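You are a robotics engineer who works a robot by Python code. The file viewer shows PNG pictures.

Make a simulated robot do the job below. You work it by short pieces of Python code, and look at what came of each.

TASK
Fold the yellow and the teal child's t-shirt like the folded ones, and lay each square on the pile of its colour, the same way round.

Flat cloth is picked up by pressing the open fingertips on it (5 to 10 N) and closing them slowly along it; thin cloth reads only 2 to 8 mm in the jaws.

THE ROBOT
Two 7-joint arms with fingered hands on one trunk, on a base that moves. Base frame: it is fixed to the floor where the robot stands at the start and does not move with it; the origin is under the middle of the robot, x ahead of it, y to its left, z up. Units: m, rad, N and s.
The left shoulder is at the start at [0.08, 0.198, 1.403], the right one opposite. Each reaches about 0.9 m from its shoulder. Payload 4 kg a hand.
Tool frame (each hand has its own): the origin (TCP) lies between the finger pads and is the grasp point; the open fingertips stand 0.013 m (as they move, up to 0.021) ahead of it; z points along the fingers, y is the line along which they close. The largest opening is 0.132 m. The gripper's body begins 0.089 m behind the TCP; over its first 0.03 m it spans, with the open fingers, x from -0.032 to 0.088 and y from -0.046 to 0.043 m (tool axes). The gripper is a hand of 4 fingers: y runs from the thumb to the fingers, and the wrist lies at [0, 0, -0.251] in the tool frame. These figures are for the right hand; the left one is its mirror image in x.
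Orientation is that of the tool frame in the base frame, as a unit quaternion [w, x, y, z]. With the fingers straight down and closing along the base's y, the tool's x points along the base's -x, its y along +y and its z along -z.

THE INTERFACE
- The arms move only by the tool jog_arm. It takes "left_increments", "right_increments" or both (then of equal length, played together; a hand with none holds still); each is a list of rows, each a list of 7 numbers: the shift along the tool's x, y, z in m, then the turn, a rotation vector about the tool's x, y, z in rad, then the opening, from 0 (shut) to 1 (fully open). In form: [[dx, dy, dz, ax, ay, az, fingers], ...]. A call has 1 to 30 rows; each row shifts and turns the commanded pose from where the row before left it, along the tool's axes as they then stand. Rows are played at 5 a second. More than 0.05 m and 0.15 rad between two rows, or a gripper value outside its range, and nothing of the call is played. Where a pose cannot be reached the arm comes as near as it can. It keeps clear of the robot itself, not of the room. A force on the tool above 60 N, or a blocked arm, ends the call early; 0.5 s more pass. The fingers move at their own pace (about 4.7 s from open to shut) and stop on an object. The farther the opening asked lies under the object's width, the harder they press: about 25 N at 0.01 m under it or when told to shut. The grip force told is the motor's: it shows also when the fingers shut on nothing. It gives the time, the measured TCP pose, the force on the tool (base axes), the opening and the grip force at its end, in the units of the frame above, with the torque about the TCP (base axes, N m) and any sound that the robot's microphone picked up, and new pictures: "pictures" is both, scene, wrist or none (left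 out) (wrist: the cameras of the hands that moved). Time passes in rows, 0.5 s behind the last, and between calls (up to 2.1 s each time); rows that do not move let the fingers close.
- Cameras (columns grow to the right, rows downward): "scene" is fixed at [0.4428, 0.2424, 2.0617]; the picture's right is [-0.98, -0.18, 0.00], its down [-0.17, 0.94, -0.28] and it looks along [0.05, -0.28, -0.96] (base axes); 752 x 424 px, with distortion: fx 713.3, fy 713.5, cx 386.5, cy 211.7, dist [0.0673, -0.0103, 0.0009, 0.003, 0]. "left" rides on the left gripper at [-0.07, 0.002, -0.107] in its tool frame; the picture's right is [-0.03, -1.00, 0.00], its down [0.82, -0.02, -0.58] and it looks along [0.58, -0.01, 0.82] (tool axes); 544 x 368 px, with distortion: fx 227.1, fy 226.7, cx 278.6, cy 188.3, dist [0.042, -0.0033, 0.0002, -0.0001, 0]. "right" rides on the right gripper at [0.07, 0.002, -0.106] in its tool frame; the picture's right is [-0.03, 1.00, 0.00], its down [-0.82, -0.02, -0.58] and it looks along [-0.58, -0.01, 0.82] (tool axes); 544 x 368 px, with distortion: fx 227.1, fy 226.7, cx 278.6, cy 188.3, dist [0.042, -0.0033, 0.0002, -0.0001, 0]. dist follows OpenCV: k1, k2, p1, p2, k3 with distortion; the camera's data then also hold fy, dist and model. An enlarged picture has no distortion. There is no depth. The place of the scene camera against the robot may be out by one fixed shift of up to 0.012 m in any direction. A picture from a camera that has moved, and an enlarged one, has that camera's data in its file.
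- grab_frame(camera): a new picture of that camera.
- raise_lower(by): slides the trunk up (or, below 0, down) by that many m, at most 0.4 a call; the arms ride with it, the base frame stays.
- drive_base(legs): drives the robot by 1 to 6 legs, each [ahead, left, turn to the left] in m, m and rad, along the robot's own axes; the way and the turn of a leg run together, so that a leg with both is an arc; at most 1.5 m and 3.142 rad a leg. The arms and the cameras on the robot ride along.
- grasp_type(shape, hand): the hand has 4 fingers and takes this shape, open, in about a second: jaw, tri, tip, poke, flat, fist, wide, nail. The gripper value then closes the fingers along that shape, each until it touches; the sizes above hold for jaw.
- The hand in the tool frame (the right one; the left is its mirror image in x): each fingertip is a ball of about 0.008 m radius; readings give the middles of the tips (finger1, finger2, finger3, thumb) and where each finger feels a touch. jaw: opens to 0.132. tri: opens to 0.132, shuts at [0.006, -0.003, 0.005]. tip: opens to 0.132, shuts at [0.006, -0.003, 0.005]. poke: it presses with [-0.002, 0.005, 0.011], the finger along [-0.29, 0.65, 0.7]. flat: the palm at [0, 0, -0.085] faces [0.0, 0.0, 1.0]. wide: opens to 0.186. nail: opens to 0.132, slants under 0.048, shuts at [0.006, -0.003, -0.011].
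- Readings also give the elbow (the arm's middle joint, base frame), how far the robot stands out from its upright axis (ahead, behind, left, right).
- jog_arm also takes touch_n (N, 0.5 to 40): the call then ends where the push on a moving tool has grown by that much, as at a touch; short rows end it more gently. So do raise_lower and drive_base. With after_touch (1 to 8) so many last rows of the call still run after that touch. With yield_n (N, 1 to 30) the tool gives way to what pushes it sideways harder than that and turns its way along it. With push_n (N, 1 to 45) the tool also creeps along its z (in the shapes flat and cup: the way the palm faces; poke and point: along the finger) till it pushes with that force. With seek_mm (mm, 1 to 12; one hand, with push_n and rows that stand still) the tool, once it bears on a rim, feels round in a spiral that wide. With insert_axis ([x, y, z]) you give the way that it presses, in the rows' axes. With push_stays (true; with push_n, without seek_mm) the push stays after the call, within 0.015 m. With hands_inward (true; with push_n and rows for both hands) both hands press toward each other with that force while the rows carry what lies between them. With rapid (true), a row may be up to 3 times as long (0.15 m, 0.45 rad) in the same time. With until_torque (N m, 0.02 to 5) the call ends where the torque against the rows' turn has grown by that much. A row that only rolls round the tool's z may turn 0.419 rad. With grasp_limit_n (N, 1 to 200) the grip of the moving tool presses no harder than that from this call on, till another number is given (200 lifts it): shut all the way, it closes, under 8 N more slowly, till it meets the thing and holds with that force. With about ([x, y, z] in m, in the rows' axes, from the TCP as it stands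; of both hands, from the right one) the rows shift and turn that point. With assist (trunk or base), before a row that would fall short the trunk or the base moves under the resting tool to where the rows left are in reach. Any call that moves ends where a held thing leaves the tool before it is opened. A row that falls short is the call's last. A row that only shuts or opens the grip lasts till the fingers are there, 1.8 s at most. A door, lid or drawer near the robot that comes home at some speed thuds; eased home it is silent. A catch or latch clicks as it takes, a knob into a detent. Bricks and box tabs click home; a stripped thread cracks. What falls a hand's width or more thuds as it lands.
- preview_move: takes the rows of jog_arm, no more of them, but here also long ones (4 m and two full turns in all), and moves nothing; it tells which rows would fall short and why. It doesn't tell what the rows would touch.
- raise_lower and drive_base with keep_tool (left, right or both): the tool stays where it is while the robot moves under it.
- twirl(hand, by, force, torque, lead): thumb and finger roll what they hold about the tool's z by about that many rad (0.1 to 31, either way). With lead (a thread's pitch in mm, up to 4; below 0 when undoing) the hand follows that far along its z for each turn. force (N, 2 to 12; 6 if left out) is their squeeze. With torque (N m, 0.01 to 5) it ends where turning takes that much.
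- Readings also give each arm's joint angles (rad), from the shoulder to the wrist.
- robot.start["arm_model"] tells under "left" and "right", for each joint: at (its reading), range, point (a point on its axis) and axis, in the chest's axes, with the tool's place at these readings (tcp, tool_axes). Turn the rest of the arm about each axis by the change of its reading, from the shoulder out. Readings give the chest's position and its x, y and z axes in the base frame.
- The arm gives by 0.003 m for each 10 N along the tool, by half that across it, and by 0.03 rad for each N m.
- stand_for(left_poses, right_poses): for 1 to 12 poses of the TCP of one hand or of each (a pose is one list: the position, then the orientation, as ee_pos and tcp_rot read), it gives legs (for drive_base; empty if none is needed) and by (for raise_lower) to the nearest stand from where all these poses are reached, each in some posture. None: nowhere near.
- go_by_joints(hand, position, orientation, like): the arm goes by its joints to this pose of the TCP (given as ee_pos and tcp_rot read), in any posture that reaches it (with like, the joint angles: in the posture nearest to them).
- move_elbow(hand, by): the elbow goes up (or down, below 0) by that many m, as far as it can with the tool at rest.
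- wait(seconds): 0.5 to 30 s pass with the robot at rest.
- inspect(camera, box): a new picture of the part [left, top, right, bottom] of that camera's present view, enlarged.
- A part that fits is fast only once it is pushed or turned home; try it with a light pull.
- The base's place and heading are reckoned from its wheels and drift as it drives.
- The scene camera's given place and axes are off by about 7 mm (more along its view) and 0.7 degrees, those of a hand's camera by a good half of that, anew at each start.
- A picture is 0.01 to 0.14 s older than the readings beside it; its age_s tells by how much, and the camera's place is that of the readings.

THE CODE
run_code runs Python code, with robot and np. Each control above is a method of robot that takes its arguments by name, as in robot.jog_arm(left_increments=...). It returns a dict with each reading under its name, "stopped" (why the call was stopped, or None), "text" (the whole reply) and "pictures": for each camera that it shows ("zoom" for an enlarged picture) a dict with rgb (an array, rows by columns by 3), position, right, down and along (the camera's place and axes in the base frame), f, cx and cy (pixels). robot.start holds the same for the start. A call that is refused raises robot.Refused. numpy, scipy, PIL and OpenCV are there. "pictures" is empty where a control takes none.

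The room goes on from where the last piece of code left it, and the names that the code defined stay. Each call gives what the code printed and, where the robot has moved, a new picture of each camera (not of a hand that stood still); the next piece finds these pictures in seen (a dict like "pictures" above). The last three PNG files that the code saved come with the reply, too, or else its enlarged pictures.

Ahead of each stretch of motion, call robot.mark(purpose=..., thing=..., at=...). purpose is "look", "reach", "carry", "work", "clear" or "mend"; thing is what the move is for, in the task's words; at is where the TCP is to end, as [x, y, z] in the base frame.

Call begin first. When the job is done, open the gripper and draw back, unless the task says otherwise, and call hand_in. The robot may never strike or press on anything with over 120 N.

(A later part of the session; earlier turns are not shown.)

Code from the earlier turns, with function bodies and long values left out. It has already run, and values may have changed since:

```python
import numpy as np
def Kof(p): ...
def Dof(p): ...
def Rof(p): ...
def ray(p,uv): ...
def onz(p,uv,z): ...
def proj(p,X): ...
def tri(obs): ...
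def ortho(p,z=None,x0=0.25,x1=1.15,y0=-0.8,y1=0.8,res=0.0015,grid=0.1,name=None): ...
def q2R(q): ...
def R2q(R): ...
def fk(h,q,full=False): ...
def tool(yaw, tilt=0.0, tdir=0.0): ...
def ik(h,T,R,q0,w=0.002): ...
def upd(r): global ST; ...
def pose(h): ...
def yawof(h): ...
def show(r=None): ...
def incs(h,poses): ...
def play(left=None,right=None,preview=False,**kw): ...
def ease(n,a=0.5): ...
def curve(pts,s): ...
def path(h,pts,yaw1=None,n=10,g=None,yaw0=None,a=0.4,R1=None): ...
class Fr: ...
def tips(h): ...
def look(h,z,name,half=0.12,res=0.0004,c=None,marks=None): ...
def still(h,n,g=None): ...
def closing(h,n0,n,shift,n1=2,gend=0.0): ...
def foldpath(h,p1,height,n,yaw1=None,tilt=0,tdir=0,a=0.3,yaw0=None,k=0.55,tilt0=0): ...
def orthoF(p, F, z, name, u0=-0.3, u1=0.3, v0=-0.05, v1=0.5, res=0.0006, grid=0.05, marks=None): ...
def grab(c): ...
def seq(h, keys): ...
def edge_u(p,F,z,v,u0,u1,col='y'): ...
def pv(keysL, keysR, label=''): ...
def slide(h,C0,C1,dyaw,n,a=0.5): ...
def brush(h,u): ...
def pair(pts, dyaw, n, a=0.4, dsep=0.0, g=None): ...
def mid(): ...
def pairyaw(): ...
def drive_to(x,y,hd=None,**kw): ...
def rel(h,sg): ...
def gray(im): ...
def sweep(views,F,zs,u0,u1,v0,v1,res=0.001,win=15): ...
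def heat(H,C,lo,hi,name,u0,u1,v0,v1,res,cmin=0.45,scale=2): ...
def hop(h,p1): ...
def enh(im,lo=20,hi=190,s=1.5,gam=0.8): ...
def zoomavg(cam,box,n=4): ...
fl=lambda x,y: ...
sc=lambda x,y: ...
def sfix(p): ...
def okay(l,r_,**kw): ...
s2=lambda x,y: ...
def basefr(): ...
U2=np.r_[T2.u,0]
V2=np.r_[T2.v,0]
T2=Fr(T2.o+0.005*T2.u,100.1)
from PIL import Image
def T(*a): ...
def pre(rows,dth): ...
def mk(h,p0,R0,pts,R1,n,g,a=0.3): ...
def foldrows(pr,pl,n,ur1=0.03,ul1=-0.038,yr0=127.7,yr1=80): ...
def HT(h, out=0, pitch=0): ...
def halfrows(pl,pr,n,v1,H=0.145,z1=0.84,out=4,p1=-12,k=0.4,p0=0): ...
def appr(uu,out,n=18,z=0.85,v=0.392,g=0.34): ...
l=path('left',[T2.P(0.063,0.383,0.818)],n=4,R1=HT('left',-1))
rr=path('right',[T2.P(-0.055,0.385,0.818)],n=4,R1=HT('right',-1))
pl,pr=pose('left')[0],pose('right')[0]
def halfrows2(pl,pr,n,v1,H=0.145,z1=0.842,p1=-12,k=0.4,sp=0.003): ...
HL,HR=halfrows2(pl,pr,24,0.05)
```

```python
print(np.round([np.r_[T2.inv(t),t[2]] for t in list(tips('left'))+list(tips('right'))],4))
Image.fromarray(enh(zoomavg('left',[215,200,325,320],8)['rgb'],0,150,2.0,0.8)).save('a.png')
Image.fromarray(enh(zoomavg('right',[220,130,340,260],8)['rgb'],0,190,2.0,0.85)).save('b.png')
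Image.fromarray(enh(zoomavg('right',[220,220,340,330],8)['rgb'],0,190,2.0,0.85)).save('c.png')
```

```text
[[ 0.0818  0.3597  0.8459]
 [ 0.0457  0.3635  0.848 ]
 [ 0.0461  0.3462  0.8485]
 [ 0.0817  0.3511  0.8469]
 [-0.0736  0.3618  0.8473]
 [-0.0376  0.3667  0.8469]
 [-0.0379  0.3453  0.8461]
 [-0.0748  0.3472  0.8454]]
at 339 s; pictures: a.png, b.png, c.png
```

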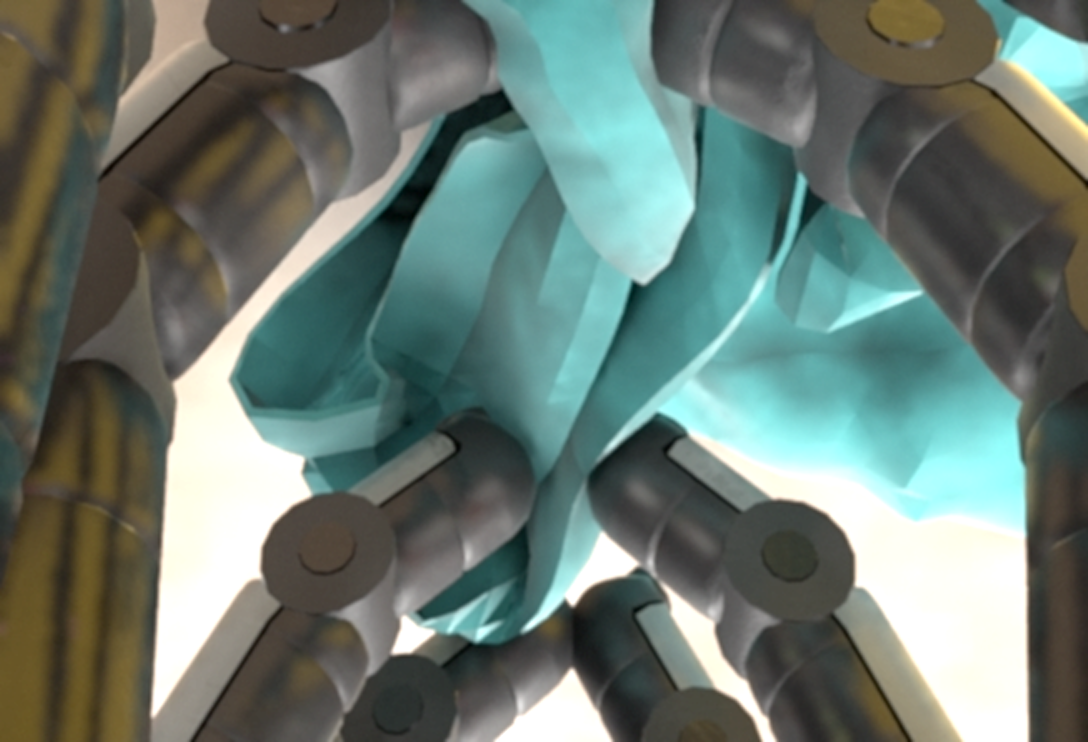

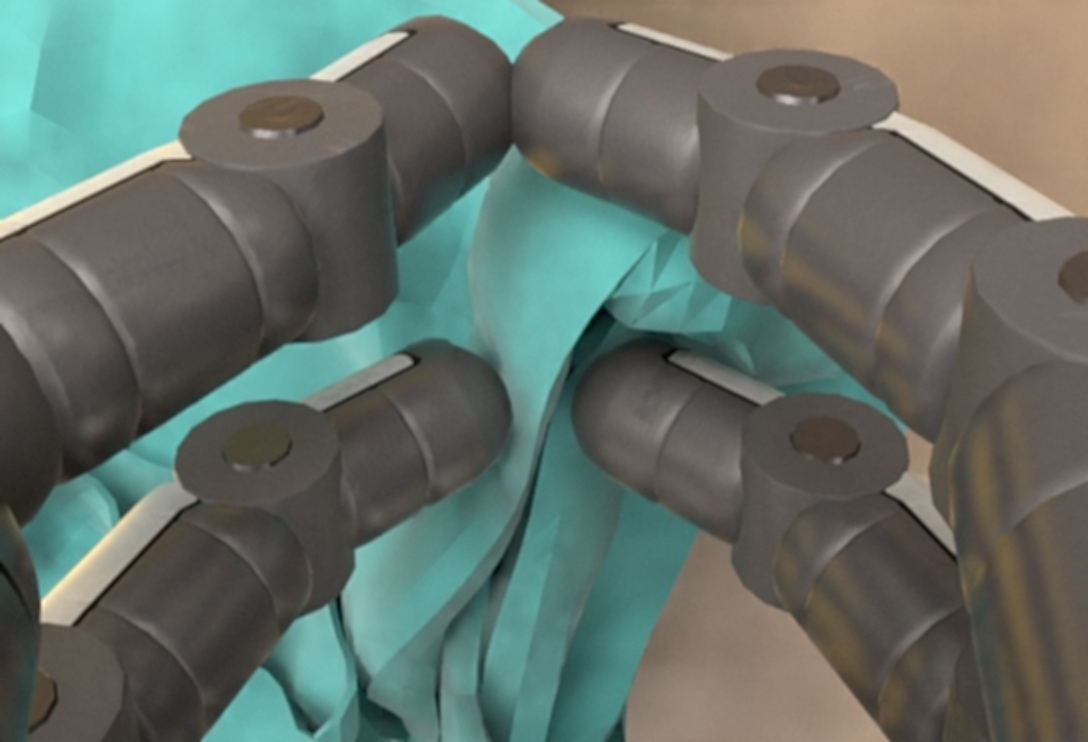

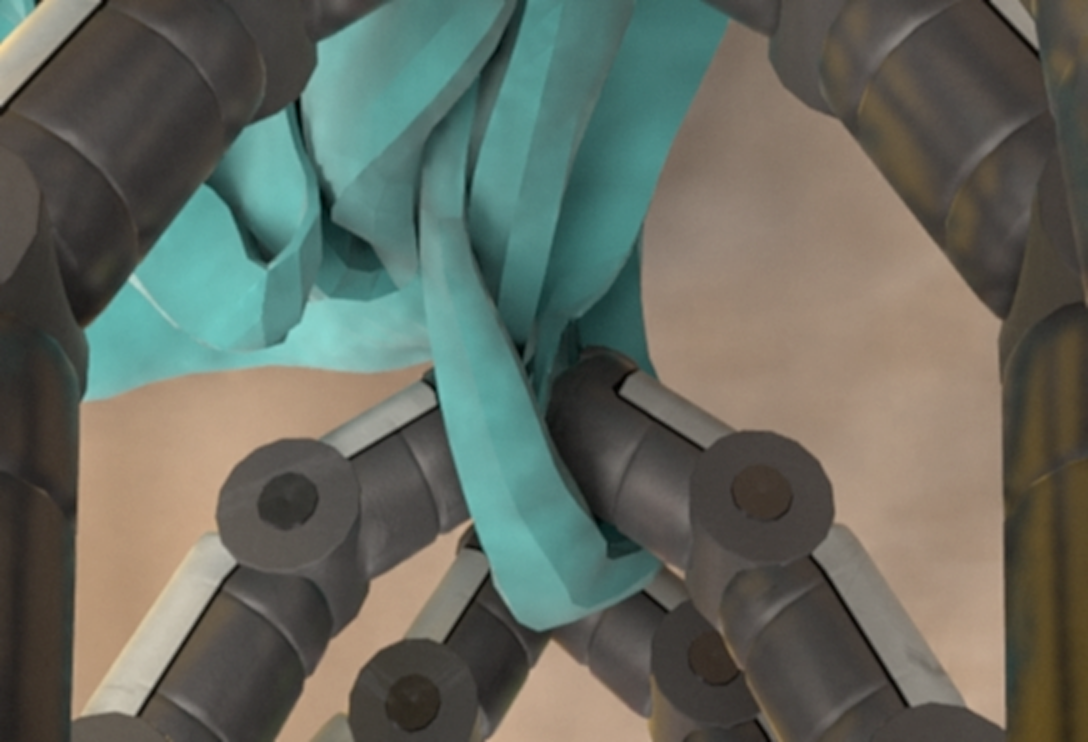

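```python
za=zoomavg('left',[215,200,325,320],1);zb=zoomavg('right',[220,130,340,260],1)
X,e=tri([(za,(245,320)),(zb,(305,150))]);print('corner',T2.inv(X),X[2],e)
robot.mark(purpose='mend',thing="grip the teal t-shirt's right shoulder deeper",at=[float(x) for x in T2.P(-0.053,0.357,0.826)])
rr=seq('right',[(5,T2.P(-0.055,0.358,0.851),HT('right',0.5),(0.3,)),(4,T2.P(-0.053,0.358,0.825),HT('right',0.5),0.3)])
if okay(None,rr):
    r=play(None,rr);show(r)
    Image.fromarray(enh(zoomavg('left',[195,180,345,330],6)['rgb'],0,150,1.8,0.8)).save('a.png')
    Image.fromarray(enh(zoomavg('right',[190,110,370,300],6)['rgb'],0,190,1.8,0.85)).save('b.png')
```

```text
corner [-0.0572  0.3648] 0.8562580758922036 [np.float64(0.00205969085028935), np.float64(0.0020596908502894832)]
t 341.3 base [0.2509, 0.0109, 0.025] chest z 1.4022
  left [0.4685 0.0999 0.8515] yaw -169.8 z [-0.03  0.01 -1.  ] w 0.0 gf 25.5 F [-0.3, 0.9, 0.2] q [-0.67 -0.72  0.46  1.94  0.73 -2.11 -1.59]
  right [ 0.4861 -0.0149  0.8247] yaw -169.7 z [-0.    0.01 -1.  ] w 0.0371 gf 0.1 F [-1.2, -0.1, 0.4] q [-0.81 -0.61  0.49  1.75  2.49  2.   -0.  ]
   right joints allow a turn about the tool's z of : [2.967, -2.967]
   stops so far : 1
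at 341 s; pictures: scene, right, a.png, b.png
```

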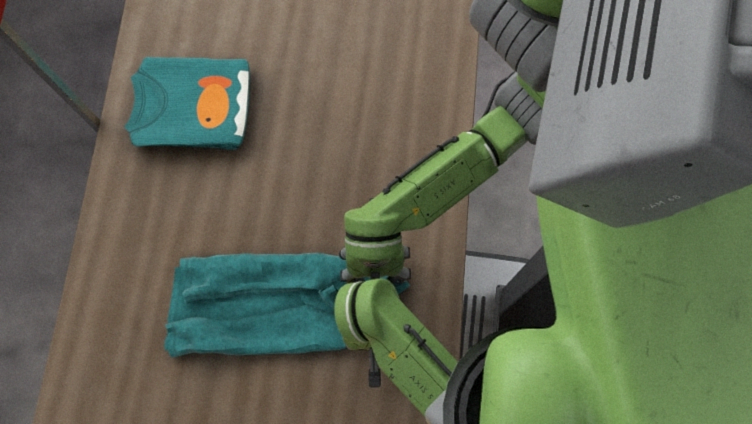

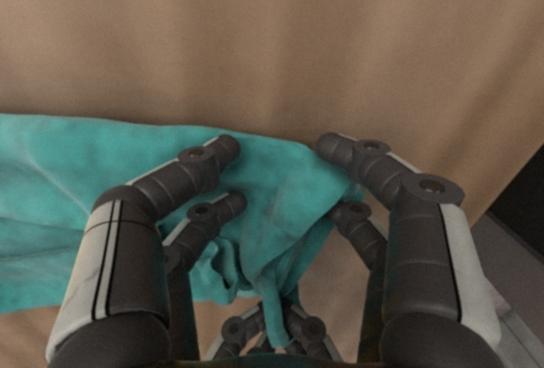

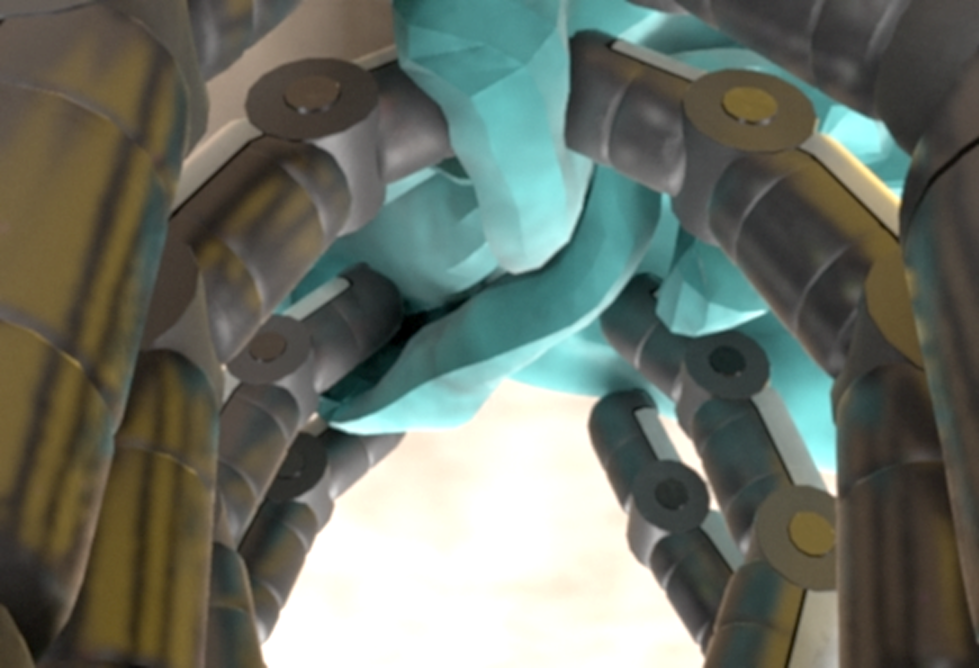

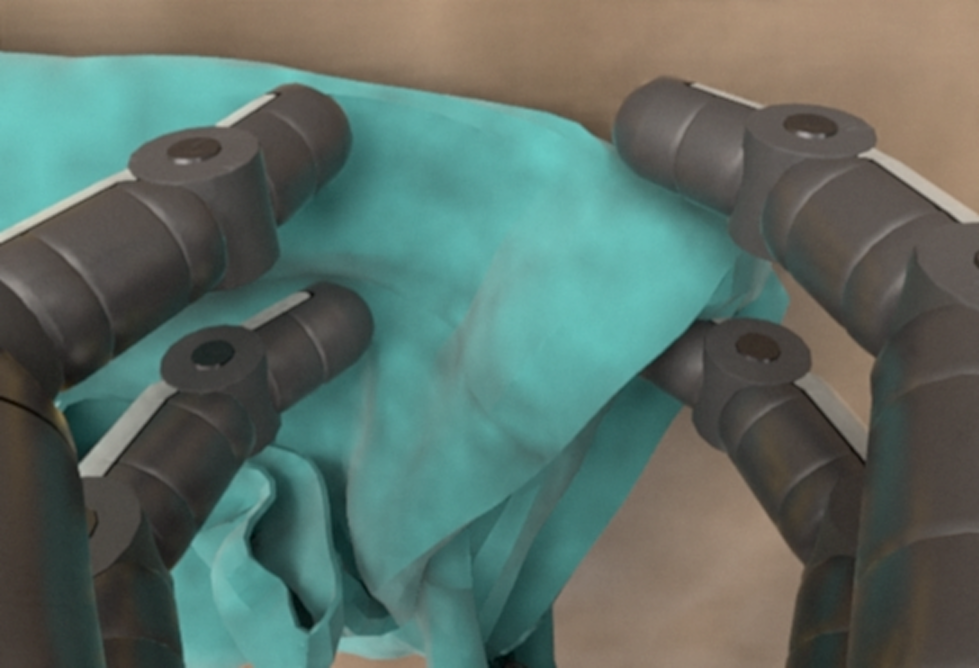

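```python
rr=closing('right',0,7,0.003*V2-np.array([0,0,0.002]),n1=3)
r=play(None,rr);show(r)
print(np.round([np.r_[T2.inv(t),t[2]] for t in list(tips('right'))],4))
Image.fromarray(enh(zoomavg('left',[195,180,345,330],6)['rgb'],0,150,1.8,0.8)).save('a.png')
Image.fromarray(enh(zoomavg('right',[190,110,370,300],6)['rgb'],0,190,1.8,0.85)).save('b.png')
```

```text
STOPPED: stopped in row 5 (right hand): the held thing left the tool; the commanded pose is now the measured one
t 343.1 base [0.2509, 0.0109, 0.025] chest z 1.4022
  left [0.4688 0.1    0.8523] yaw -169.8 z [-0.03  0.01 -1.  ] w 0.0 gf 24.7 F [0.1, 1.1, 0.2] q [-0.67 -0.72  0.46  1.95  0.74 -2.12 -1.59]
  right [ 0.4844 -0.0152  0.8236] yaw -169.7 z [-0.    0.01 -1.  ] w 0.0113 gf 0.2 F [-0.8, 0.3, 0.5] q [-0.82 -0.61  0.49  1.75  2.49  1.99  0.  ]
   right joints allow a turn about the tool's z of : [2.967, -2.967]
   stops so far : 1
   stopped in row 5 (right hand) : the held thing left the tool; the commanded pose is now the measured one
[[-0.0705  0.3668  0.8205]
 [-0.0346  0.3711  0.82  ]
 [-0.0351  0.35    0.8192]
 [-0.0715  0.3498  0.8188]]
at 343 s; pictures: scene, right, a.png, b.png
```

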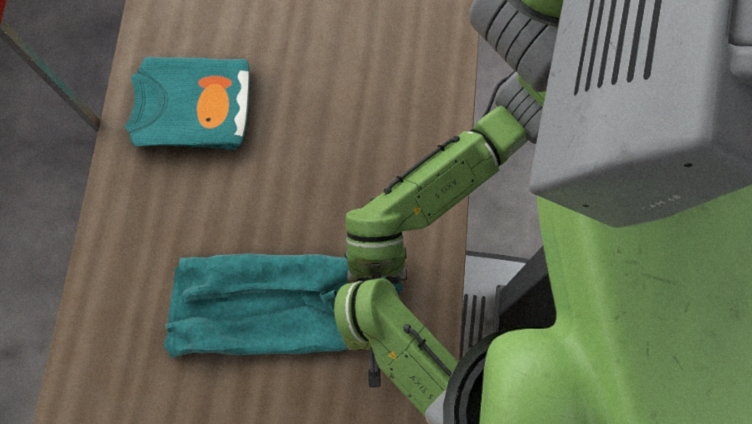

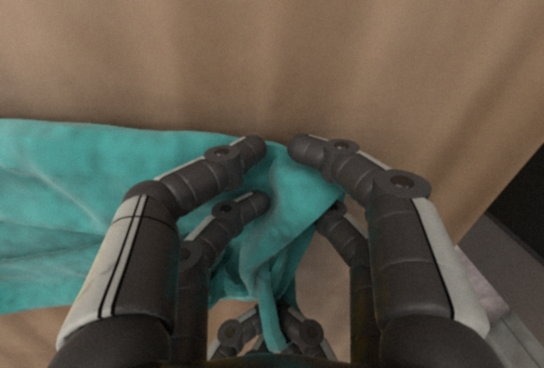

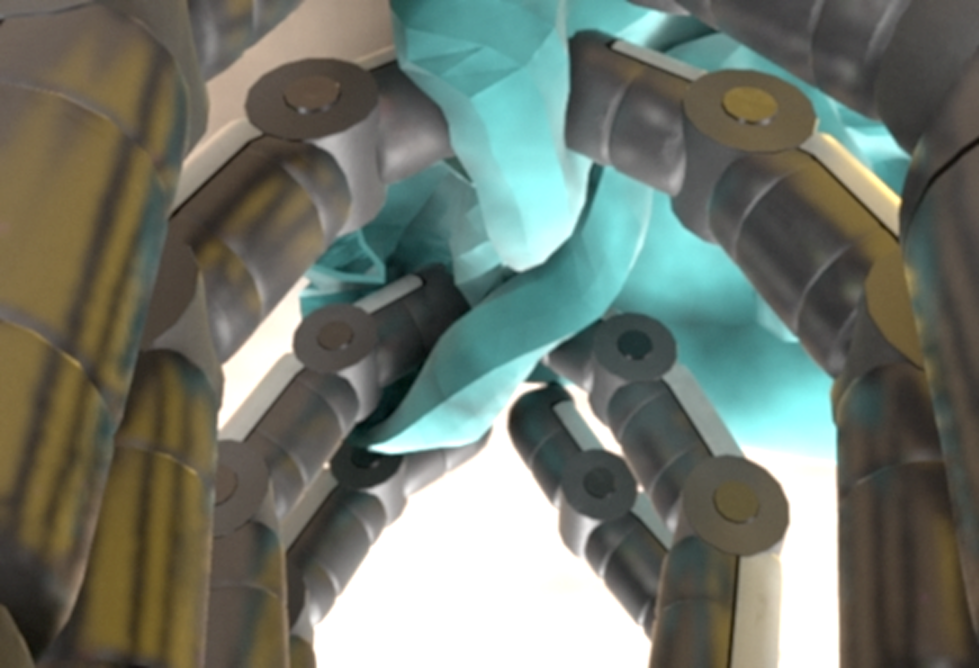

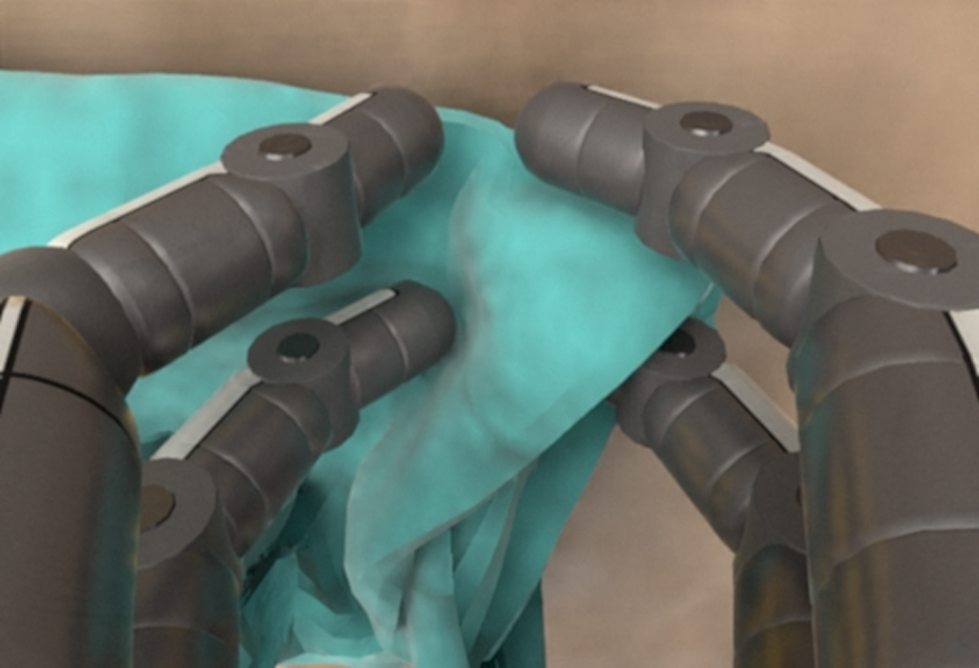

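```python
r=play(None,still('right',5,0.0));show(r)
print(np.round([np.r_[T2.inv(t),t[2]] for t in list(tips('right'))],4))
Image.fromarray(enh(zoomavg('left',[195,180,345,330],6)['rgb'],0,150,1.8,0.8)).save('a.png')
Image.fromarray(enh(zoomavg('right',[190,110,370,300],6)['rgb'],0,190,1.8,0.85)).save('b.png')
```

```text
t 345.6 base [0.2509, 0.0109, 0.025] chest z 1.4022
  left [0.4687 0.1    0.8522] yaw -169.8 z [-0.03  0.01 -1.  ] w 0.0 gf 25.4 F [0.0, 1.0, 0.1] q [-0.67 -0.72  0.46  1.95  0.74 -2.12 -1.59]
  right [ 0.4844 -0.0151  0.8237] yaw -169.7 z [-0.    0.01 -1.  ] w 0.0 gf 25.1 F [-0.5, 0.5, 0.9] q [-0.82 -0.61  0.49  1.75  2.49  1.99  0.  ]
   left_mean force : [-0.01, 1.02, 0.14]
   right_mean force : [-0.65, 0.41, 0.8]
   right joints allow a turn about the tool's z of : [2.967, -2.967]
   stops so far : 1
[[-0.0704  0.3642  0.8174]
 [-0.0349  0.3678  0.8171]
 [-0.0343  0.3511  0.8166]
 [-0.071   0.3552  0.8182]]
at 346 s; pictures: scene, right, a.png, b.png
```

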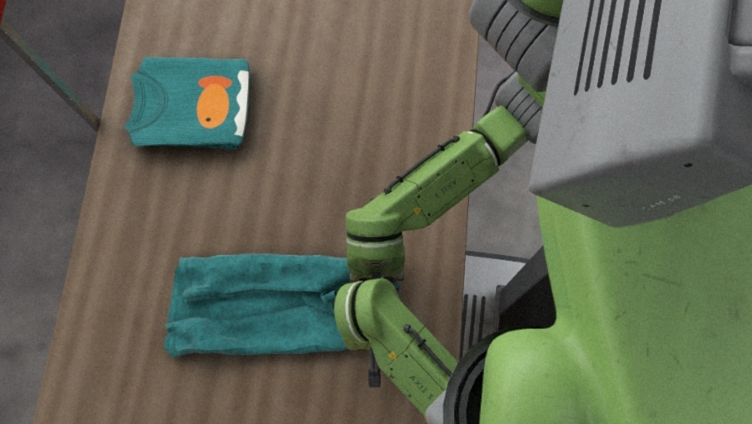

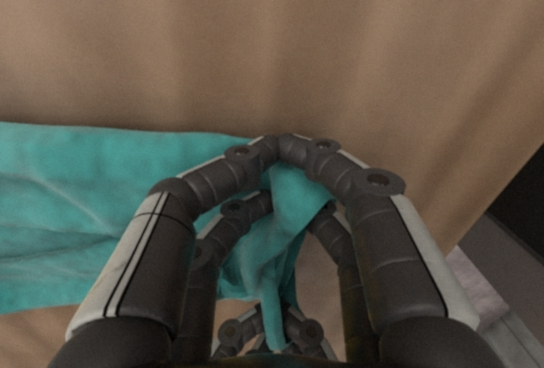

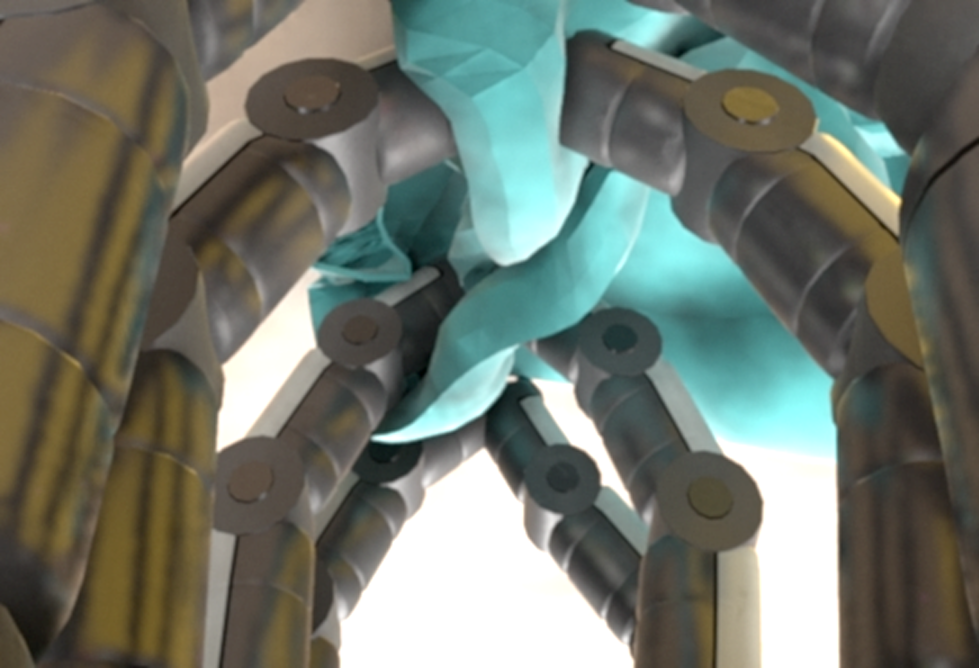

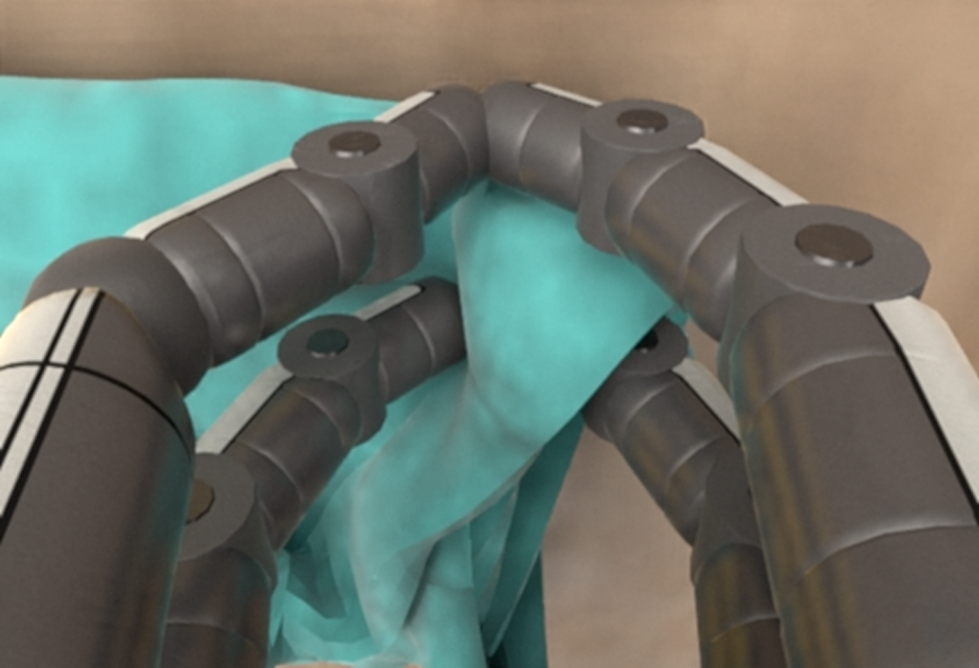

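```python
def halfrows3(n,v1,H=0.14,z1=0.842,p1=-12,k=0.4):
    o={}
    for h,sg,dv in(('left',1,0),('right',-1,0.006)):
        p=pose(h)[0];a=T2.inv(p);o[h]=[];v0=0.372-dv
        for t in ease(n,0.3):
            f=k*(0.5-0.5*np.cos(np.pi*t))+(1-k)*t
            q=T2.P(a[0]-0.004*t,v0+(v1+dv-v0)*f,0.82+(z1-0.82)*f+(H-0.5*(z1-0.82))*np.sin(np.pi*t))
            q=q+(p-T2.P(a[0],v0,0.82))*max(0,1-t/0.3)**1.3
            o[h].append((q,HT(h,0,p1*t),0))
    return o['left'],o['right']
HL,HR=halfrows3(22,0.05)
print(np.round([np.r_[T2.inv(a[0]),a[0][2],T2.inv(b[0]),b[0][2]] for a,b in zip(HL,HR)],3))
if okay(HL,HR):
    robot.mark(purpose='work',thing="fold the teal t-shirt in half, collar onto hem",at=[float(x) for x in HR[-1][0]])
    r=play(HL[:11],HR[:11]);show(r)
    Image.fromarray(enh(zoomavg('left',[100,0,450,330],3)['rgb'],0,170,1.6,0.9)).save('a.png')
    Image.fromarray(enh(zoomavg('right',[100,0,450,330],3)['rgb'],0,200,1.6,0.9)).save('b.png')
    Image.fromarray(enh(zoomavg('scene',[140,200,440,380],3)['rgb'],0,150,1.4,0.9)).save('c.png')
```

```text
[[ 0.063  0.351  0.862 -0.053  0.354  0.837]
 [ 0.063  0.345  0.872 -0.053  0.347  0.852]
 [ 0.063  0.338  0.883 -0.053  0.339  0.867]
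 [ 0.063  0.329  0.894 -0.053  0.329  0.883]
 [ 0.063  0.318  0.906 -0.053  0.317  0.899]
 [ 0.063  0.305  0.917 -0.054  0.303  0.914]
 [ 0.062  0.29   0.928 -0.054  0.287  0.928]
 [ 0.062  0.272  0.94  -0.054  0.27   0.94 ]
 [ 0.062  0.252  0.95  -0.054  0.251  0.95 ]
 [ 0.062  0.232  0.957 -0.054  0.231  0.957]
 [ 0.061  0.211  0.96  -0.055  0.211  0.96 ]
 [ 0.061  0.19   0.96  -0.055  0.191  0.96 ]
 [ 0.061  0.17   0.956 -0.055  0.171  0.956]
 [ 0.061  0.15   0.949 -0.055  0.152  0.949]
 [ 0.061  0.132  0.939 -0.055  0.134  0.939]
 [ 0.06   0.115  0.927 -0.056  0.118  0.927]
 [ 0.06   0.1    0.913 -0.056  0.104  0.913]
 [ 0.06   0.086  0.898 -0.056  0.091  0.898]
 [ 0.06   0.075  0.884 -0.056  0.08   0.884]
 [ 0.06   0.065  0.869 -0.056  0.07   0.869]
 [ 0.06   0.057  0.855 -0.056  0.063  0.855]
 [ 0.059  0.05   0.842 -0.057  0.056  0.842]]
t 350.8 base [0.2509, 0.0109, 0.025] chest z 1.4022
  left [0.6108 0.1237 0.9603] yaw -169.9 z [-0.1  -0.02 -0.99] w 0.0 gf 24.6 F [0.9, -0.1, -0.3] q [-0.28 -0.56  1.06  1.45  1.3  -2.81 -1.44]
  right [0.6313 0.0089 0.9603] yaw -169.8 z [-0.1  -0.02 -0.99] w 0.0 gf 25.3 F [-0.7, 1.1, 0.5] q [-0.53 -0.35  1.06  1.22  2.02  2.71 -0.77]
   left joints allow a turn about the tool's z of : [1.571, -4.887]
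   right joints allow a turn about the tool's z of : [3.84, -2.443]
   stops so far : 1
at 352 s; pictures: scene, right, left, a.png, b.png, c.png
```

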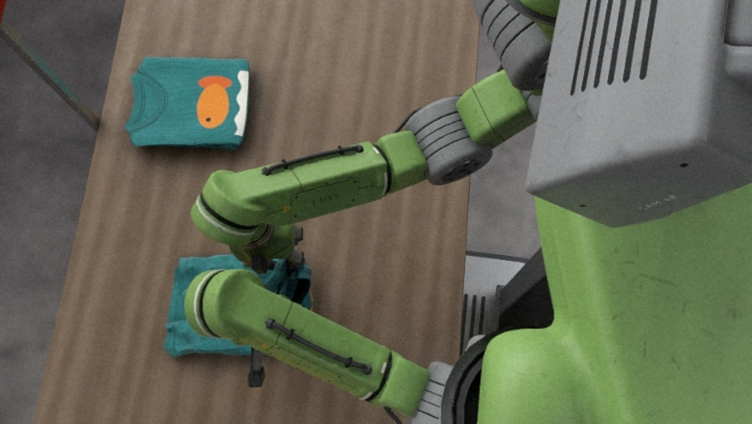

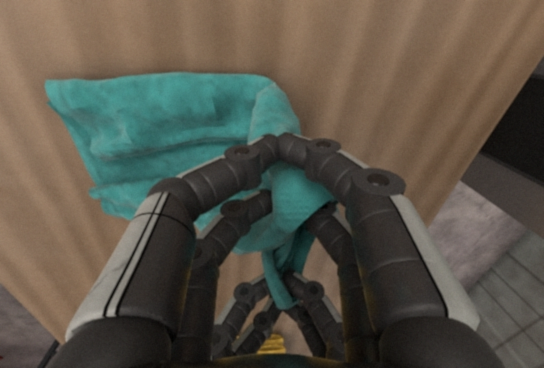

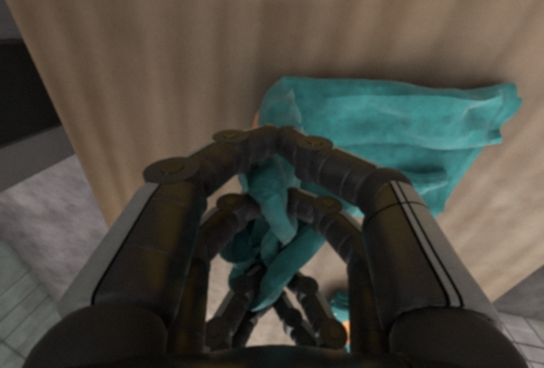

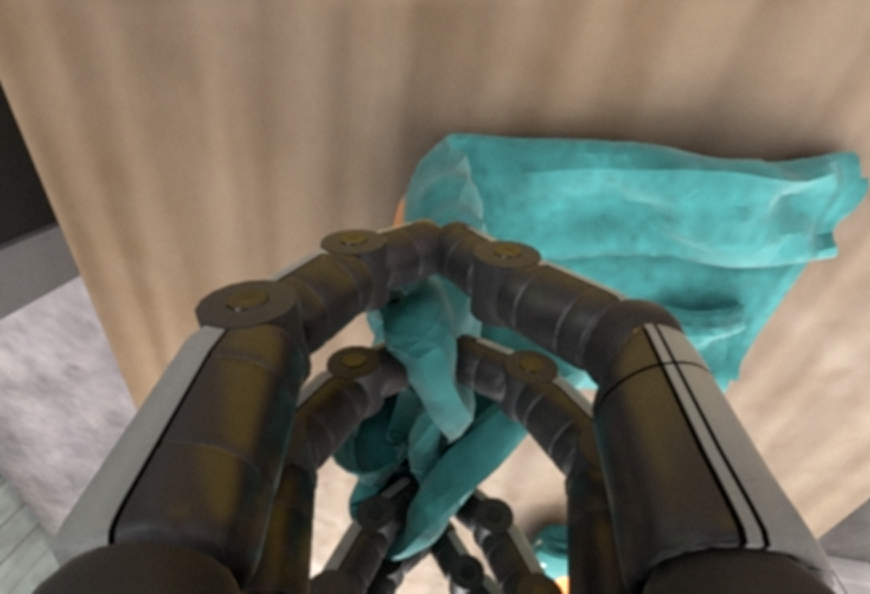

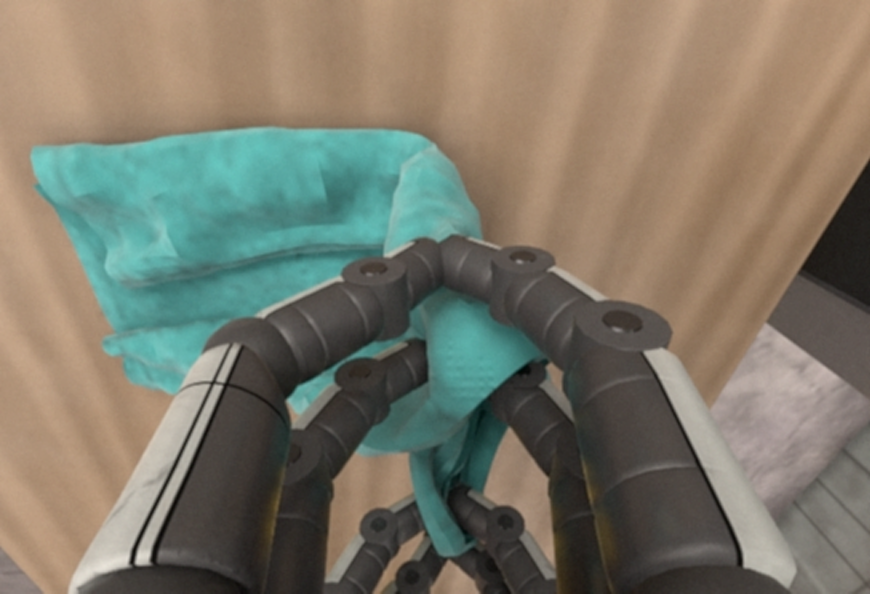

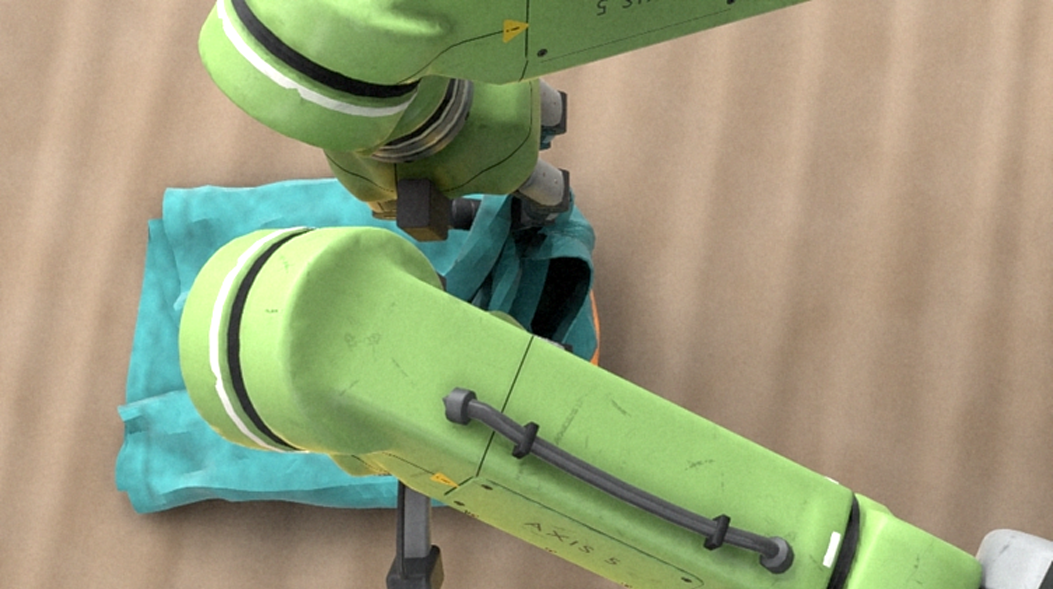

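```python
l=[(p+U2*0.011*min(1,(i+1)/5),R,g) for i,(p,R,g) in enumerate(HL[11:])]
rr=[(p-U2*0.011*min(1,(i+1)/5),R,g) for i,(p,R,g) in enumerate(HR[11:])]
if okay(l,rr):
    r=play(l,rr);show(r)
    orthoF(grab('left'),T2,0.815,'l.png',-0.12,0.14,-0.06,0.28,res=0.0004,grid=0.02)
    orthoF(grab('right'),T2,0.815,'r.png',-0.14,0.12,-0.06,0.28,res=0.0004,grid=0.02)
    orthoF(sfix(zoomavg('scene',[130,220,330,380],4)),T2,0.82,'s.png',-0.13,0.15,-0.06,0.28,res=0.0004,grid=0.02)
```

```text
t 356.3 base [0.2509, 0.0109, 0.025] chest z 1.4059
  left [0.7696 0.16   0.8409] yaw -170.1 z [-0.21 -0.03 -0.98] w 0.0 gf 25.2 F [0.4, -1.0, 0.8] q [-0.11  0.33  0.39  0.79  0.78 -2.11 -2.15]
  right [0.7881 0.0238 0.8411] yaw -170.1 z [-0.2  -0.04 -0.98] w 0.0 gf 25.0 F [-0.1, 0.7, -0.5] q [-0.39  0.72  0.04  0.62  2.56  1.92 -0.39]
   left joints allow a turn about the tool's z of : [0.873, -5.236]
   right joints allow a turn about the tool's z of : [3.316, -2.618]
   stops so far : 1
at 357 s; pictures: scene, right, left, l.png, r.png, s.png
```

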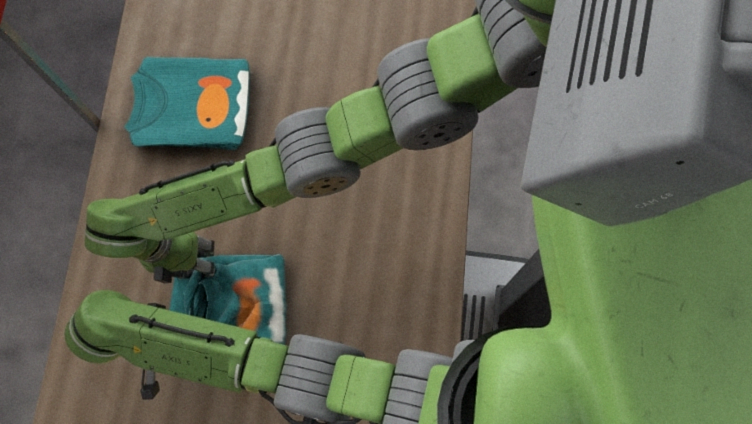

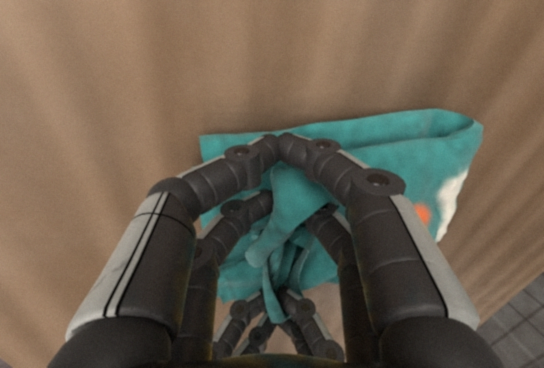

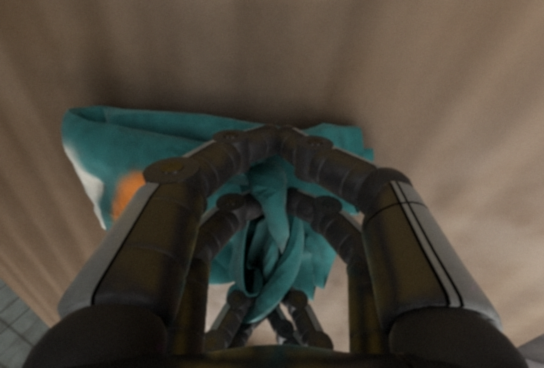

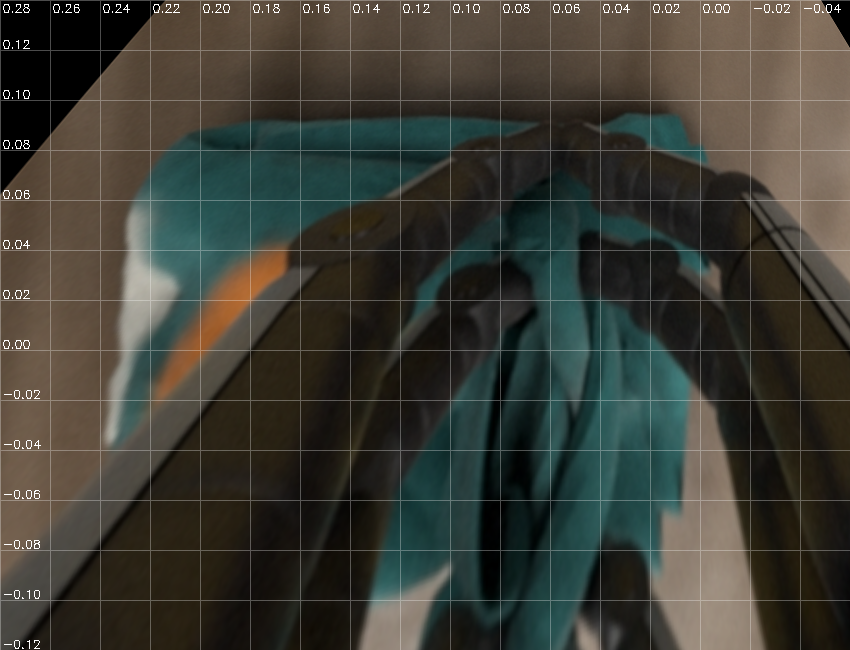

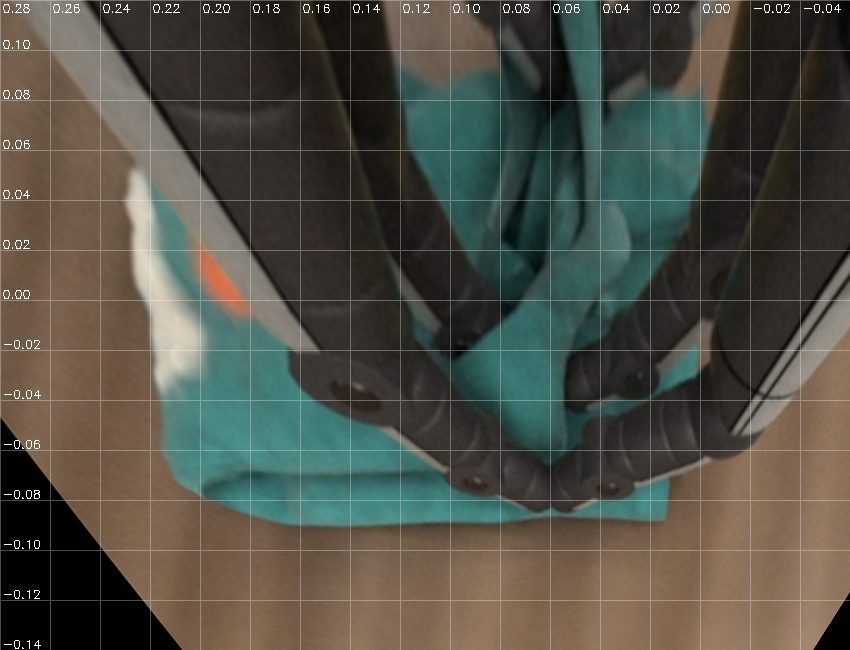

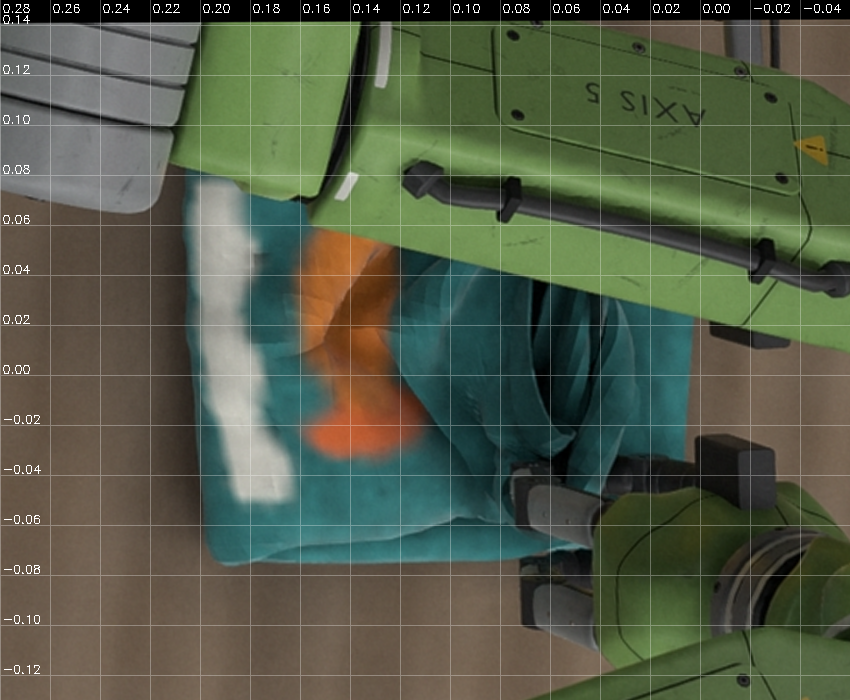

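```python
a=T2.inv(pose('left')[0]);b=T2.inv(pose('right')[0]);print(a,b)
def rel(h,u,v,sg):
    return seq(h,[(3,T2.P(u+sg*0.006,v-0.002,0.836),HT(h,0,-12),0),(5,T2.P(u+sg*0.006,v-0.02,0.837),HT(h,0,-7),(0.28,)),(5,T2.P(u+sg*0.006,v-0.062,0.838),HT(h,0,2),0.28),(4,T2.P(u+sg*0.012,v-0.066,0.885),HT(h,0,6),0.3)])
l=rel('left',a[0],a[1],1);rr=rel('right',b[0],b[1],-1)
if okay(l,rr):
    robot.mark(purpose='clear',thing="teal t-shirt's collar end",at=[float(x) for x in rr[-1][0]])
    r=play(l,rr);show(r)
    orthoF(grab('left'),T2,0.82,'l.png',-0.12,0.14,-0.06,0.28,res=0.0004,grid=0.02)
    orthoF(grab('right'),T2,0.82,'r.png',-0.14,0.12,-0.06,0.28,res=0.0004,grid=0.02)
    orthoF(sfix(zoomavg('scene',[130,220,330,380],4)),T2,0.82,'s.png',-0.13,0.15,-0.06,0.28,res=0.0004,grid=0.02)
```

```text
[0.0698 0.0483] [-0.0675  0.054 ]
t 363.0 base [0.2509, 0.0109, 0.025] chest z 1.4059
  left [0.8309 0.1841 0.8865] yaw -169.9 z [ 0.11  0.02 -0.99] w 0.039 gf 0.1 F [0.3, -0.2, 0.4] q [-0.09  0.22  0.46  1.03  0.61 -1.94 -2.27]
  right [0.8534 0.0231 0.8851] yaw -170.0 z [ 0.1   0.02 -0.99] w 0.0394 gf 0.0 F [0.7, -1.0, 0.1] q [-0.37  0.54  0.17  0.91  2.54  1.83 -0.36]
   left joints allow a turn about the tool's z of : [0.698, -5.411]
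   right joints allow a turn about the tool's z of : [3.316, -2.618]
   stops so far : 1
at 363 s; pictures: scene, right, left, l.png, r.png, s.png
```

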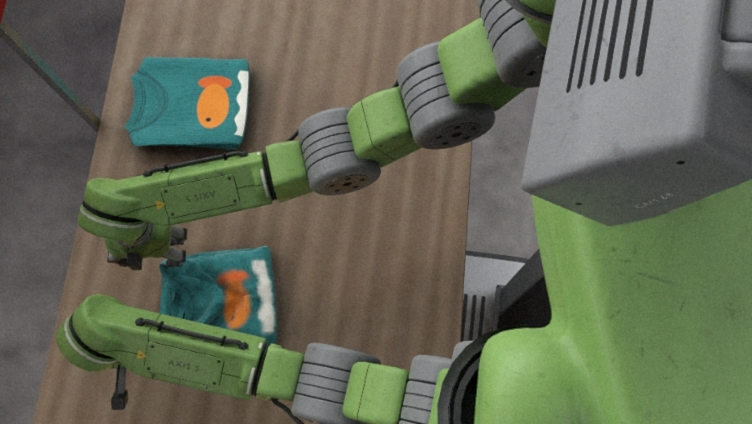

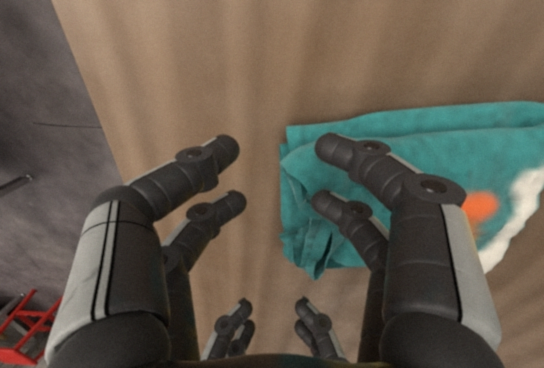

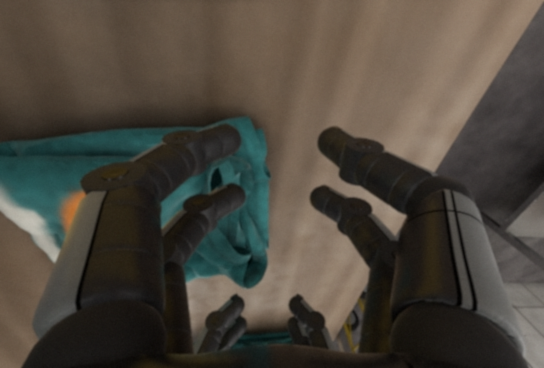

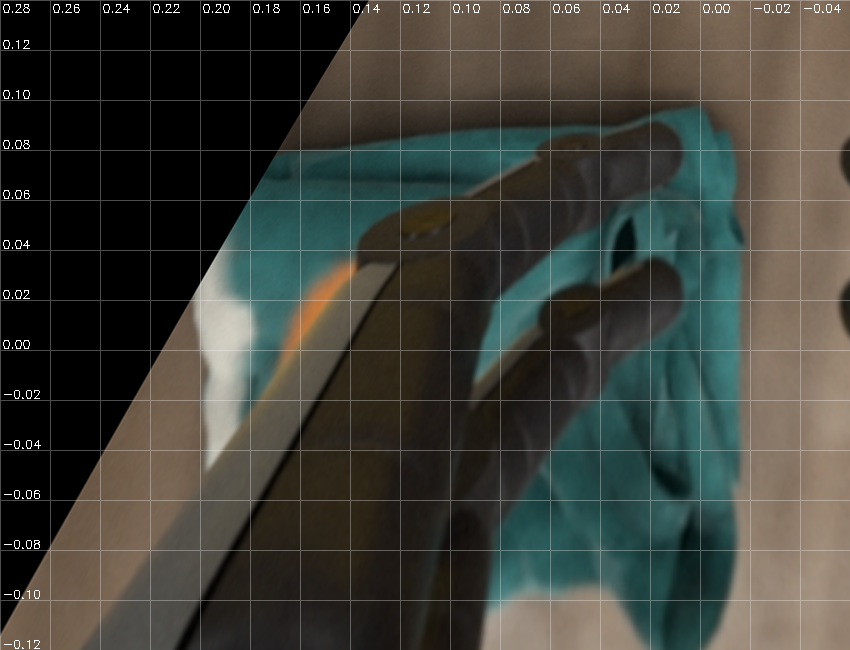

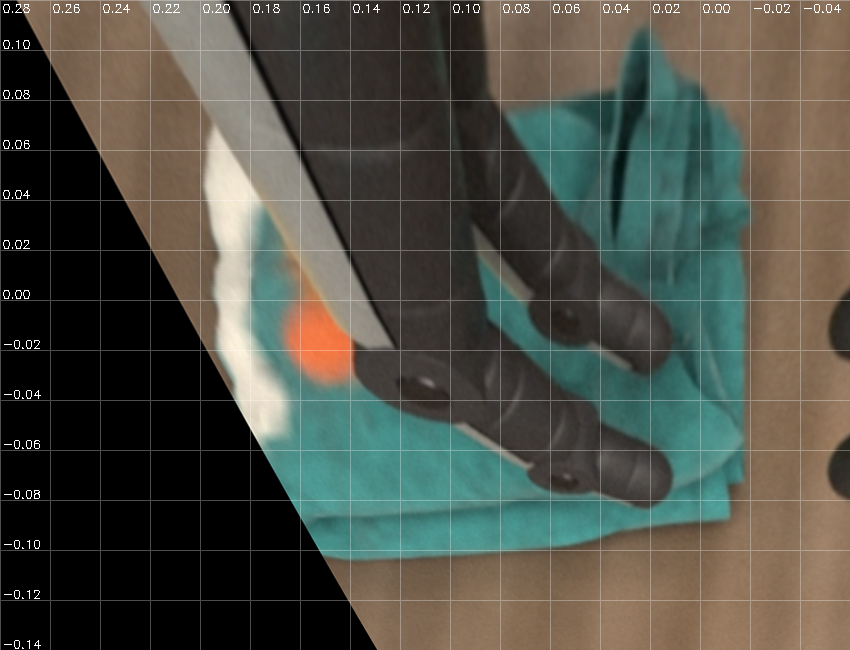

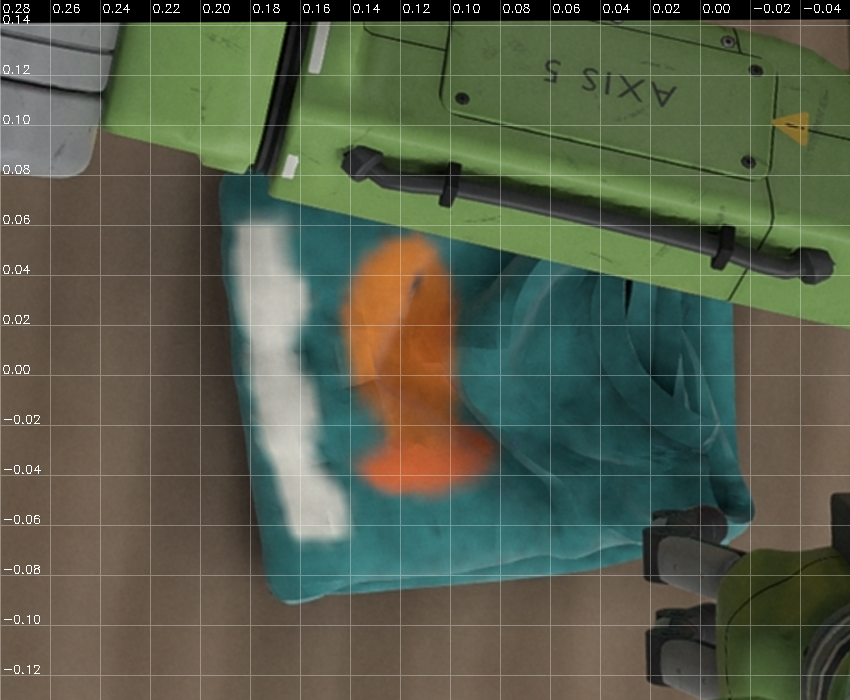

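```python
za=zoomavg('left',[130,100,300,300],8);zb=zoomavg('right',[260,100,430,300],8);zs=sfix(zoomavg('scene',[145,230,295,360],8))
Image.fromarray(enh(za['rgb'],0,150,2.0,0.8)).save('a.png')
Image.fromarray(enh(zb['rgb'],0,190,2.0,0.85)).save('b.png')
Image.fromarray(enh(zs['rgb'],0,150,1.7,0.8)).save('c.png')
```

```text
at 363 s; pictures: a.png, b.png, c.png
```

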